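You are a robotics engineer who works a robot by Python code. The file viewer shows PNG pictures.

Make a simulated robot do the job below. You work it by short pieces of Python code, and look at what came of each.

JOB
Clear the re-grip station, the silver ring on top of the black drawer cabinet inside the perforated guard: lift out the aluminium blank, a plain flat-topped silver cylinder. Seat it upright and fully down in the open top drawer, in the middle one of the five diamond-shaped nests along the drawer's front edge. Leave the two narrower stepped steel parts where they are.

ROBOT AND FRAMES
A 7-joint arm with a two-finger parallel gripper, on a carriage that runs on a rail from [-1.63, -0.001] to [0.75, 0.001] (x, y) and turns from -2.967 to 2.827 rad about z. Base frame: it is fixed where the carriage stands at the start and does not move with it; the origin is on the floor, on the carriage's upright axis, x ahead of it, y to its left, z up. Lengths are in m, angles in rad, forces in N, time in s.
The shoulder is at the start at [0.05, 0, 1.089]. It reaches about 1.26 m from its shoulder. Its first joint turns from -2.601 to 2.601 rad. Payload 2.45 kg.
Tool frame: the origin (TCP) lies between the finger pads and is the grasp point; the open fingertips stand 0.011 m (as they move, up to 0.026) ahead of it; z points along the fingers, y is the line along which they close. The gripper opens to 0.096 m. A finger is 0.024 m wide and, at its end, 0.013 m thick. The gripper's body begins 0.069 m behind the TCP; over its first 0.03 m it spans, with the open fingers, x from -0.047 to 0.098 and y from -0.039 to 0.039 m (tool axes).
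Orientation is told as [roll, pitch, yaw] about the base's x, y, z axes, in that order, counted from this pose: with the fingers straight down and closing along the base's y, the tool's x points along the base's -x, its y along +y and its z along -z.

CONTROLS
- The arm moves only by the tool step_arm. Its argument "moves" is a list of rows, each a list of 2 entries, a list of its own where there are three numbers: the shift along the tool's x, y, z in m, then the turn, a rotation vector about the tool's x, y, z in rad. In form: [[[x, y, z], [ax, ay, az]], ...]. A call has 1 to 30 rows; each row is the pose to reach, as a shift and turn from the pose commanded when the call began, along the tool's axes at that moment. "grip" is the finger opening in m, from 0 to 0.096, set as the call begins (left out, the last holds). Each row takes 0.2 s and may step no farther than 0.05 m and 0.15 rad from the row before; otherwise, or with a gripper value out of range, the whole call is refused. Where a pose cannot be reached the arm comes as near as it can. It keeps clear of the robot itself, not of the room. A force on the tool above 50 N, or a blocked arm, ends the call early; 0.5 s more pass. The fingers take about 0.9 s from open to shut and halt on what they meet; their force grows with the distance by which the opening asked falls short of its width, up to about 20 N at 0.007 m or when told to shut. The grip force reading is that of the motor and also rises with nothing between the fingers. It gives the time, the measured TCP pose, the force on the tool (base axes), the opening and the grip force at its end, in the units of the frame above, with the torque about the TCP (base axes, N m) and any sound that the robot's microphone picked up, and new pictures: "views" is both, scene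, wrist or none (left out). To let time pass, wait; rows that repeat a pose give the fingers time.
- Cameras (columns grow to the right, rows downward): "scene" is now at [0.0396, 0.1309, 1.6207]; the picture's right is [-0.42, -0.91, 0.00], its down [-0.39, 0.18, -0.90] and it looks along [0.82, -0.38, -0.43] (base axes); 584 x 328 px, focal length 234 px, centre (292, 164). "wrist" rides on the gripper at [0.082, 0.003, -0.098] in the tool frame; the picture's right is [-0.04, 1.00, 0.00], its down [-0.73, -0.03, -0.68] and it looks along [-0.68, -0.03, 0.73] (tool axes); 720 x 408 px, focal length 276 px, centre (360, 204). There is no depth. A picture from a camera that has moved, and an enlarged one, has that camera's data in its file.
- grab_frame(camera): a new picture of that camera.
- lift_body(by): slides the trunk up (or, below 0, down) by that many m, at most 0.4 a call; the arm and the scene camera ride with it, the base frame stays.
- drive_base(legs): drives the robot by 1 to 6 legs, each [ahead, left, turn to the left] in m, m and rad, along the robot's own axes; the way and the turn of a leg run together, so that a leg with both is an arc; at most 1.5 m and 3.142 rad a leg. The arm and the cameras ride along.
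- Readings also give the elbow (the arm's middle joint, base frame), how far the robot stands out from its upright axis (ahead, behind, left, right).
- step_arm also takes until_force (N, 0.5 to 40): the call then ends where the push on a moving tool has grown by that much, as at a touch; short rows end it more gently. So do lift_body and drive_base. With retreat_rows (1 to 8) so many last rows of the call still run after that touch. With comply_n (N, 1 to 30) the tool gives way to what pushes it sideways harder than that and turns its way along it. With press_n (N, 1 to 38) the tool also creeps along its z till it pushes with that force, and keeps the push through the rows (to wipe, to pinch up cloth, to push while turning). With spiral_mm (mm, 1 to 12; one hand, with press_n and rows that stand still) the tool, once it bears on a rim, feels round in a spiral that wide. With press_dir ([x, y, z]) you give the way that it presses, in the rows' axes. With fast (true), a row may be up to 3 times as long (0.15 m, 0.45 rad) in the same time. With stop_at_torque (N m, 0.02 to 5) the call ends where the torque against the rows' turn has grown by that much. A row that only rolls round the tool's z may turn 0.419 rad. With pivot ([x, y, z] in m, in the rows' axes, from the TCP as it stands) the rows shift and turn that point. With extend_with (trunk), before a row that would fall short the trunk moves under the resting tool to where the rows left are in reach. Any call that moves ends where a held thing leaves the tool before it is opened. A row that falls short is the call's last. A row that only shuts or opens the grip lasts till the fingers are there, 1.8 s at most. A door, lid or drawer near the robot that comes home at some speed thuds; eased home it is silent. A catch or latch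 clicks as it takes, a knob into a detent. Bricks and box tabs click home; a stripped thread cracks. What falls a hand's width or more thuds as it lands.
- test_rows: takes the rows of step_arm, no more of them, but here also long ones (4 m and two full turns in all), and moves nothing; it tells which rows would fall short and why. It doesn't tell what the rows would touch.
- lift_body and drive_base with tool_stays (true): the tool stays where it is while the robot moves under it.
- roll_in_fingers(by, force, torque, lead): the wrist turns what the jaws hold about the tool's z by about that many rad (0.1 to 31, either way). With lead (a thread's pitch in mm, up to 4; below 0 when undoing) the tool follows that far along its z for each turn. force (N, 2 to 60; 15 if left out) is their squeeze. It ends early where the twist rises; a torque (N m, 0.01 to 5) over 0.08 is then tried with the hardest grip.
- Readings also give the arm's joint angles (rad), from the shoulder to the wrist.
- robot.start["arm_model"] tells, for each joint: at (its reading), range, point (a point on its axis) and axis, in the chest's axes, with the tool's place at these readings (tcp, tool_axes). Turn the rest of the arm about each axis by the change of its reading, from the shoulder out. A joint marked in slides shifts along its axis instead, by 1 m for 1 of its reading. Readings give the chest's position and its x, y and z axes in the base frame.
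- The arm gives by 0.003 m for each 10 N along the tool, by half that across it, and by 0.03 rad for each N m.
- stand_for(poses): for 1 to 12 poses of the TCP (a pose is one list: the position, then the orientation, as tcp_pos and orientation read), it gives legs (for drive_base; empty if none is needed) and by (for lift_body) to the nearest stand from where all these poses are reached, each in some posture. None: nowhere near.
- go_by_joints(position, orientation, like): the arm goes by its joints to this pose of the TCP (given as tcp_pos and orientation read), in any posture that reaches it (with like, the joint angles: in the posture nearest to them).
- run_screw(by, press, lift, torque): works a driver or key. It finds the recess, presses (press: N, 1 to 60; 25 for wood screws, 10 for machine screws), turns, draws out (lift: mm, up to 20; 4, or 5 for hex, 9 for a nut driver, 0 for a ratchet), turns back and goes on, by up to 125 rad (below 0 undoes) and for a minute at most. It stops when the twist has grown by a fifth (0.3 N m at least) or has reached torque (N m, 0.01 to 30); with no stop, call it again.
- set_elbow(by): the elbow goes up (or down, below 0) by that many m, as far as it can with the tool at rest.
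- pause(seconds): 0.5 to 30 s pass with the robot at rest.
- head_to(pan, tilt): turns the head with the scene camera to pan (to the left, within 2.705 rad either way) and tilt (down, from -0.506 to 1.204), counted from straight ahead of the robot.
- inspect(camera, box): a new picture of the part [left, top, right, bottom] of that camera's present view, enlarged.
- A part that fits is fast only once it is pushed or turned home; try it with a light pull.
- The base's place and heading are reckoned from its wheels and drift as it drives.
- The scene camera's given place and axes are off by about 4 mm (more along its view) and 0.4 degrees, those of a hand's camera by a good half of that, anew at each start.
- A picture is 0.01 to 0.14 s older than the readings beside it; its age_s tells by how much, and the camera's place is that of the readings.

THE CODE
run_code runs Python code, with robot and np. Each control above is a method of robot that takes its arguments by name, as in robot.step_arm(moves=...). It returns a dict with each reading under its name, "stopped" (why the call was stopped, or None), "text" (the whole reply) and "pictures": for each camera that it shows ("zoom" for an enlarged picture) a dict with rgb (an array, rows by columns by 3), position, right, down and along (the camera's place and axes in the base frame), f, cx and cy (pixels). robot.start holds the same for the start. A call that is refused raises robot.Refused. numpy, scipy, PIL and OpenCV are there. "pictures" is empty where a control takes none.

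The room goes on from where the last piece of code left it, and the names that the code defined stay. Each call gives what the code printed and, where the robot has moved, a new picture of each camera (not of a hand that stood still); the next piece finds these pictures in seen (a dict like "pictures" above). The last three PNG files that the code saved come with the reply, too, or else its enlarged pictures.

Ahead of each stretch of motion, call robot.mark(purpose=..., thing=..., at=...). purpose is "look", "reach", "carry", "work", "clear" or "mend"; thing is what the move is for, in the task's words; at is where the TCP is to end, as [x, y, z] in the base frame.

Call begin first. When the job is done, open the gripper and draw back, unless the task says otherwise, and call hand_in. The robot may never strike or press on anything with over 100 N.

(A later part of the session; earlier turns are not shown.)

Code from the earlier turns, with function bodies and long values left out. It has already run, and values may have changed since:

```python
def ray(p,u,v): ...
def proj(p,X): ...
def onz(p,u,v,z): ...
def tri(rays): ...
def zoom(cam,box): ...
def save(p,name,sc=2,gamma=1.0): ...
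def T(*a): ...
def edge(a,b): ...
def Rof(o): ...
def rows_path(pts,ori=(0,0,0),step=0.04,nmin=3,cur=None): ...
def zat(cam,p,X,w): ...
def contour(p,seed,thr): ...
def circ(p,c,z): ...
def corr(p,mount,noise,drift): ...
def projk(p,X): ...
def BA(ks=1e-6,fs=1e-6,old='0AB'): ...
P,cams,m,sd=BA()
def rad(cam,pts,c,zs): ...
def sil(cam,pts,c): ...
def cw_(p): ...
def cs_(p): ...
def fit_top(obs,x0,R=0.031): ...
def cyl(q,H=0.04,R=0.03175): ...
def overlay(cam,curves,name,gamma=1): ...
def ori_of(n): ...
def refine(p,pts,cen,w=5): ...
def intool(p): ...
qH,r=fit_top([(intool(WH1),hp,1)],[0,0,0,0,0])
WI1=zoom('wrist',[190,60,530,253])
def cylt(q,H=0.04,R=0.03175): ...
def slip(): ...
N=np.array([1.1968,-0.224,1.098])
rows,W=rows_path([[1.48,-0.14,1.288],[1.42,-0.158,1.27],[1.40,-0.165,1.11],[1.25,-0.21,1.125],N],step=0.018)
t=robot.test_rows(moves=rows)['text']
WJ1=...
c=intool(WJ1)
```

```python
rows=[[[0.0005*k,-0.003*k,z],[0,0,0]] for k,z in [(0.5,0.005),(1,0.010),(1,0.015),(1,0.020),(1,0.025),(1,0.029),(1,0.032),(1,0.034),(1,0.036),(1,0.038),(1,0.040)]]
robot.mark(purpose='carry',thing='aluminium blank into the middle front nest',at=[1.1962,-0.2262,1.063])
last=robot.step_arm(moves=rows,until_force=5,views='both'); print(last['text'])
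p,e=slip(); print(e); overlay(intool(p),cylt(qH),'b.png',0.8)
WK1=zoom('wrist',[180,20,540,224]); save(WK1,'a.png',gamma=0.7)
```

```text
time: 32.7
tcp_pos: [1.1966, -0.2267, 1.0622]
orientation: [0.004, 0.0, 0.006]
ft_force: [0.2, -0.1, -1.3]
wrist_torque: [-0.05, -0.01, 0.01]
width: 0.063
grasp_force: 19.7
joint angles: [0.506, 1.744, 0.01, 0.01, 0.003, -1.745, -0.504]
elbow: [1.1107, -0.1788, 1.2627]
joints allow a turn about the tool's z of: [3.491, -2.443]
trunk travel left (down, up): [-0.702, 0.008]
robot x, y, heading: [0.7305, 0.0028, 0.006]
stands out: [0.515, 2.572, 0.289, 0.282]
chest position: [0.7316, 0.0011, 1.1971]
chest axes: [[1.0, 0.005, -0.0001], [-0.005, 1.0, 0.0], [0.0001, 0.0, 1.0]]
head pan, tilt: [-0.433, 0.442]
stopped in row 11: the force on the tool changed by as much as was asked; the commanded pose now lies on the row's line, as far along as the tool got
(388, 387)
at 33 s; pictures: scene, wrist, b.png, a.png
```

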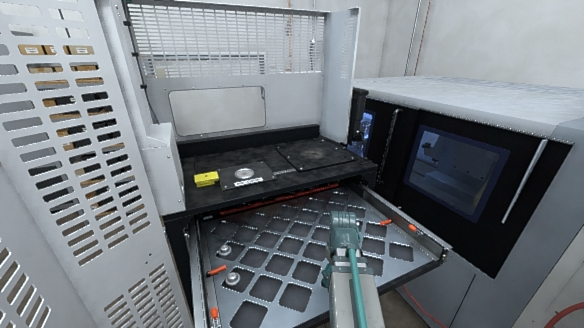

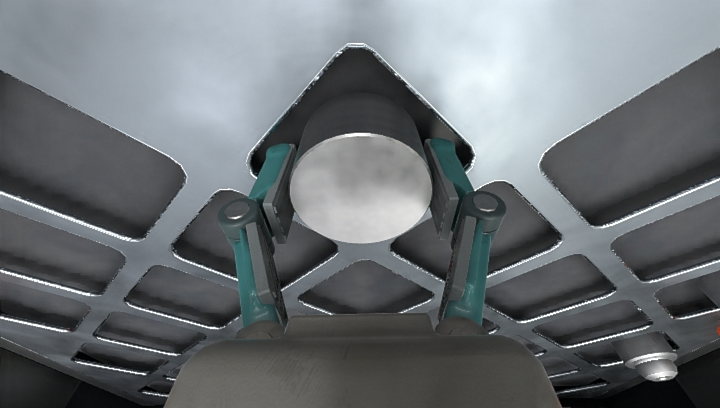

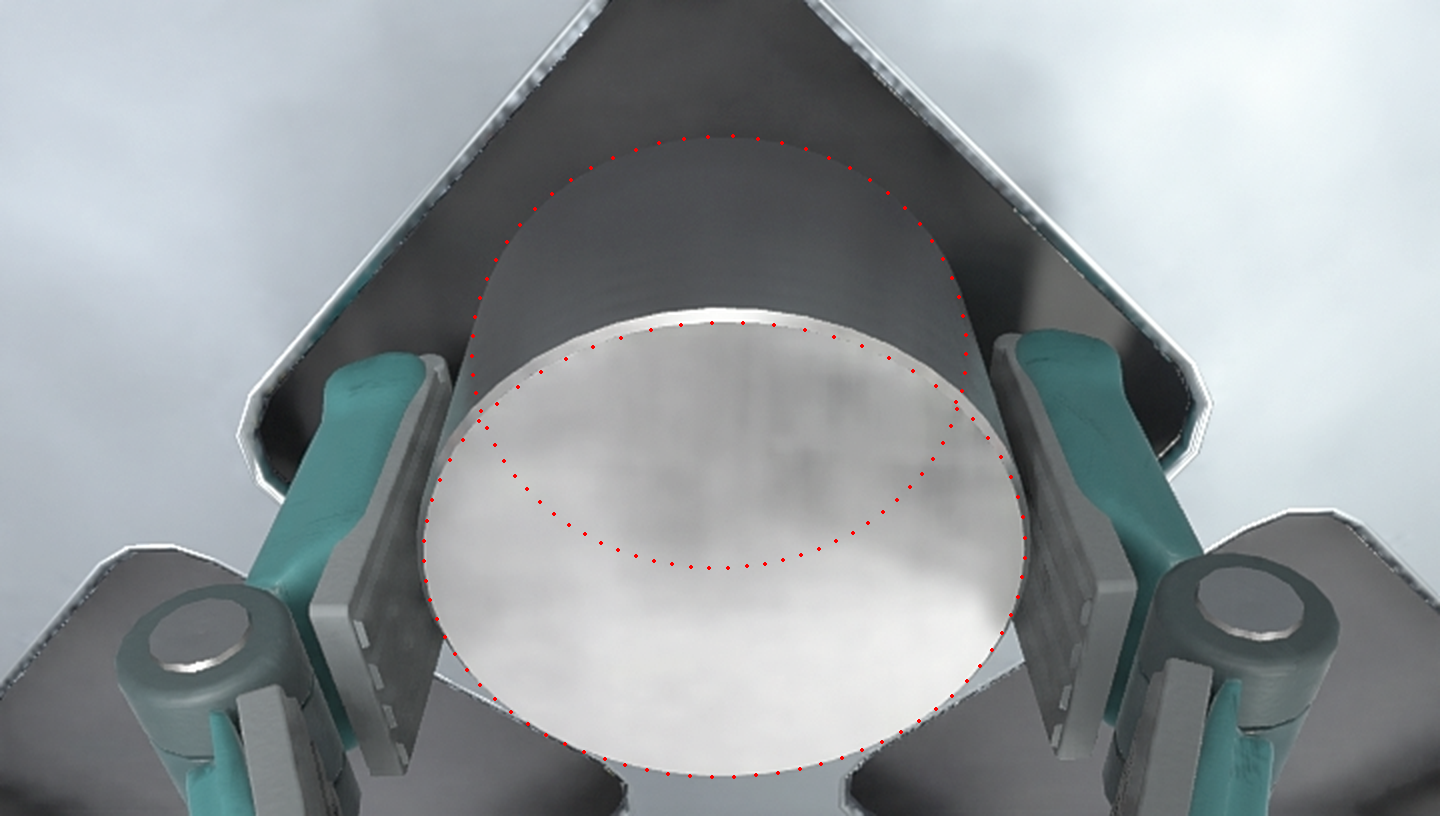

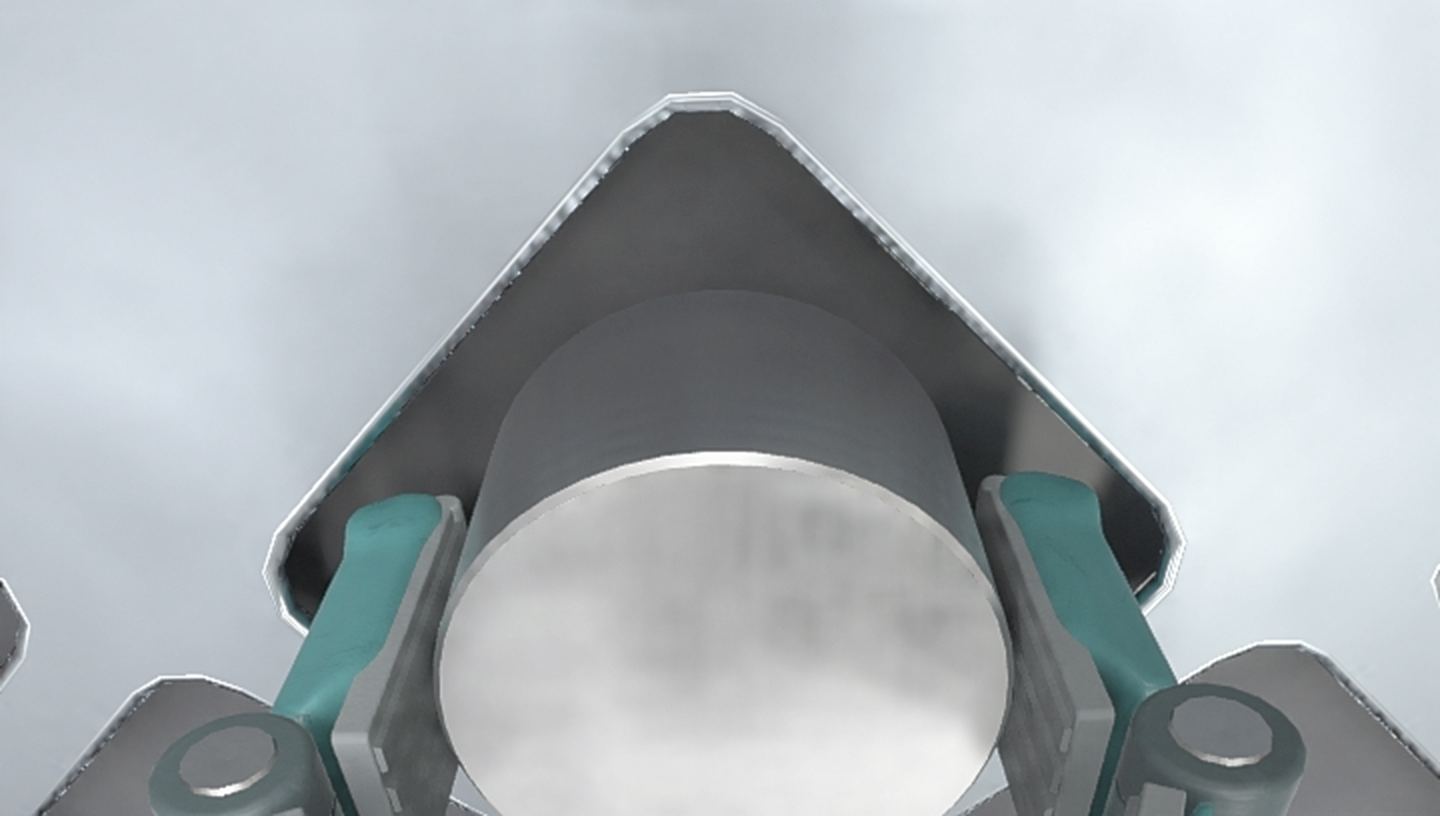

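```python
robot.mark(purpose='clear',thing='aluminium blank',at=[1.1966,-0.2267,1.19])
last=robot.step_arm(moves=[[[0,0,0],[0,0,0]]],grip=0.073); print(last['width'],last['ft_force'],last['stopped'])
if last['width']>0.07 and not last['stopped']:
    last=robot.step_arm(moves=[[[0,0,-z],[0,0,0]] for z in (0.006,0.018)]); print(last['width'],last['ft_force'],last['stopped'])
    if not last['stopped']:
        last=robot.step_arm(moves=[[[0,0,-z],[0,0,0]] for z in (0.015,0.04,0.07,0.095,0.11)],grip=0.096,views='both'); print(last['text'])
        WL1=zoom('wrist',[250,20,470,145]); save(WL1,'a.png',gamma=0.8)
        SL1=zoom('scene',[190,235,330,314]); save(SL1,'b.png')
        SL2=zoom('scene',[180,140,320,219]); save(SL2,'c.png')
```

```text
0.0727 [-0.8, -0.7, 0.5] None
0.0727 [-0.3, 0.4, 0.5] None
time: 35.9
tcp_pos: [1.1962, -0.227, 1.1914]
orientation: [0.004, 0.0, 0.004]
ft_force: [-0.5, 0.0, 1.5]
wrist_torque: [-0.01, -0.01, -0.03]
width: 0.0958
grasp_force: 0.1
joint angles: [0.508, 1.99, 0.03, 0.03, 0.003, -1.991, -0.506]
elbow: [1.1141, -0.1826, 1.3668]
joints allow a turn about the tool's z of: [3.491, -2.443]
trunk travel left (down, up): [-0.702, 0.008]
robot x, y, heading: [0.7305, 0.0028, 0.006]
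stands out: [0.514, 2.572, 0.289, 0.299]
chest position: [0.7315, 0.0011, 1.1972]
chest axes: [[1.0, 0.005, 0.0], [-0.005, 1.0, 0.0], [0.0, 0.0, 1.0]]
head pan, tilt: [-0.433, 0.442]
at 36 s; pictures: scene, wrist, a.png, b.png, c.png
```

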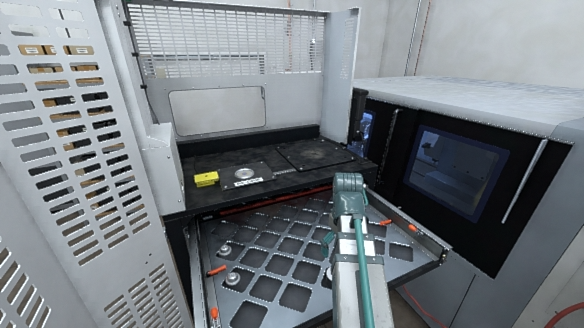

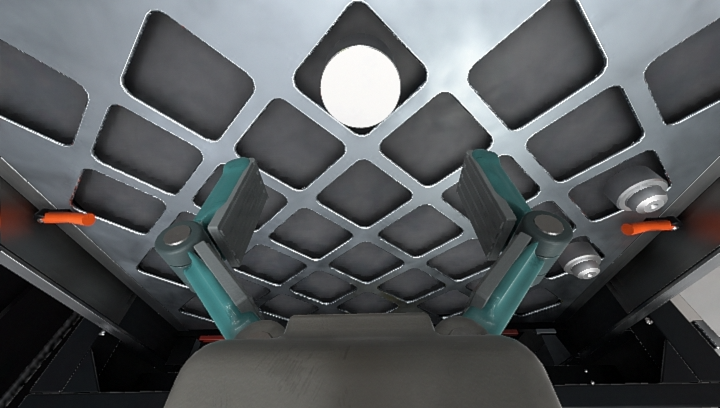

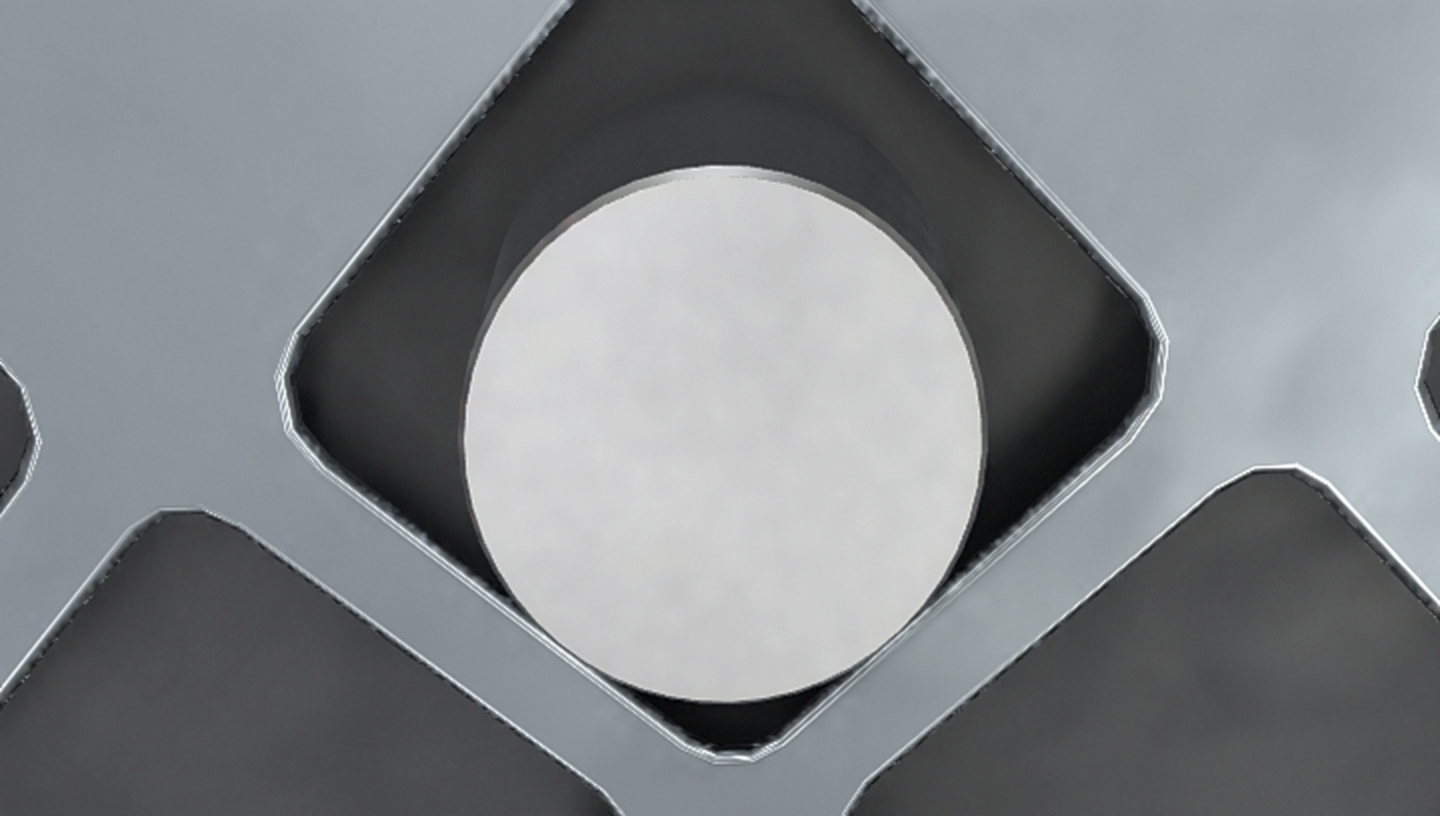

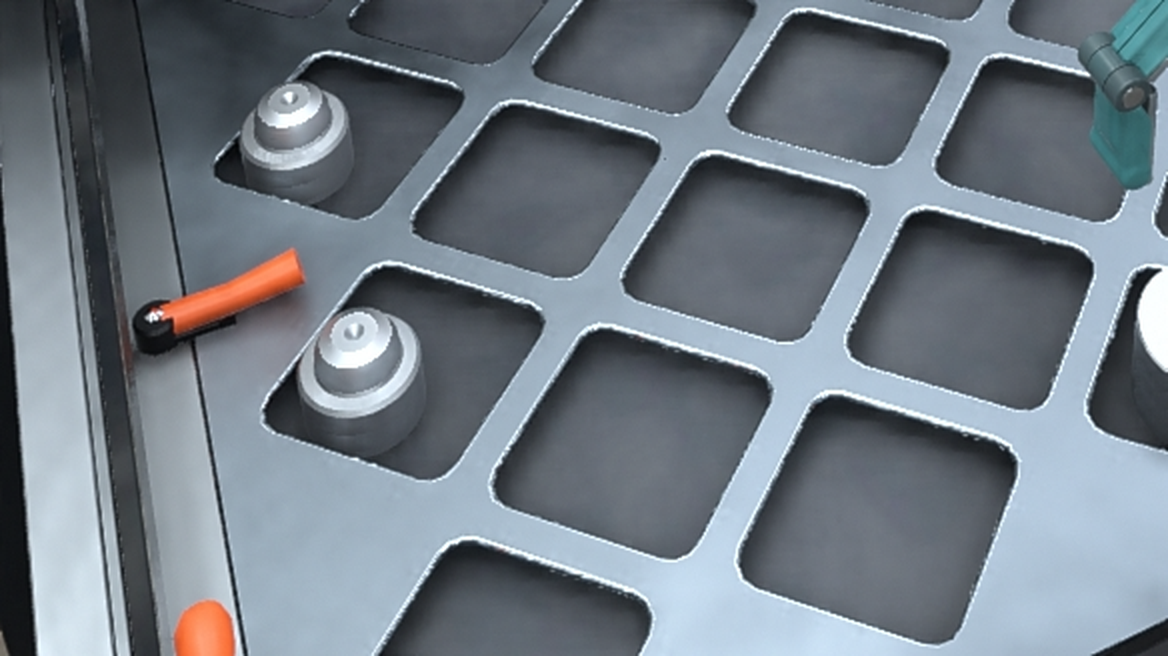

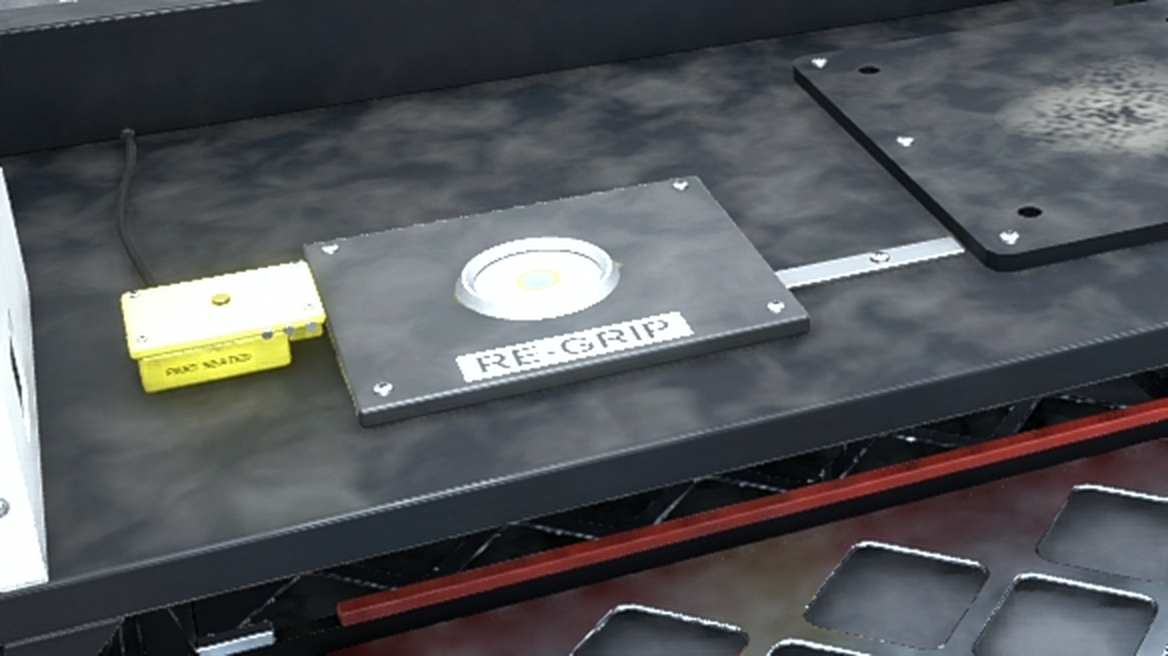

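```python
lp=[(722,177),(620,197),(535,254),(480,345),(465,440),(487,545),(545,628),(630,684),(725,703),(825,683),(905,625),(962,537),(982,440),(965,340),(910,254),(825,196)]
qL,r=fit_top([(cw_(WL1),refine(WL1,lp,(723,440),7),1)],[1.196,-0.226,1.07,0,0]); print(qL.round(4),np.abs(r).max().round(4),'lean deg',np.degrees(np.hypot(qL[3],qL[4])).round(1))
```

```text
[ 1.1977 -0.2252  1.0703  0.0102  0.0033] 0.0003 lean deg 0.6
at 36 s; pictures: none, as the robot has not moved
```

Request:
hand_in()

```text
Handed in.
```

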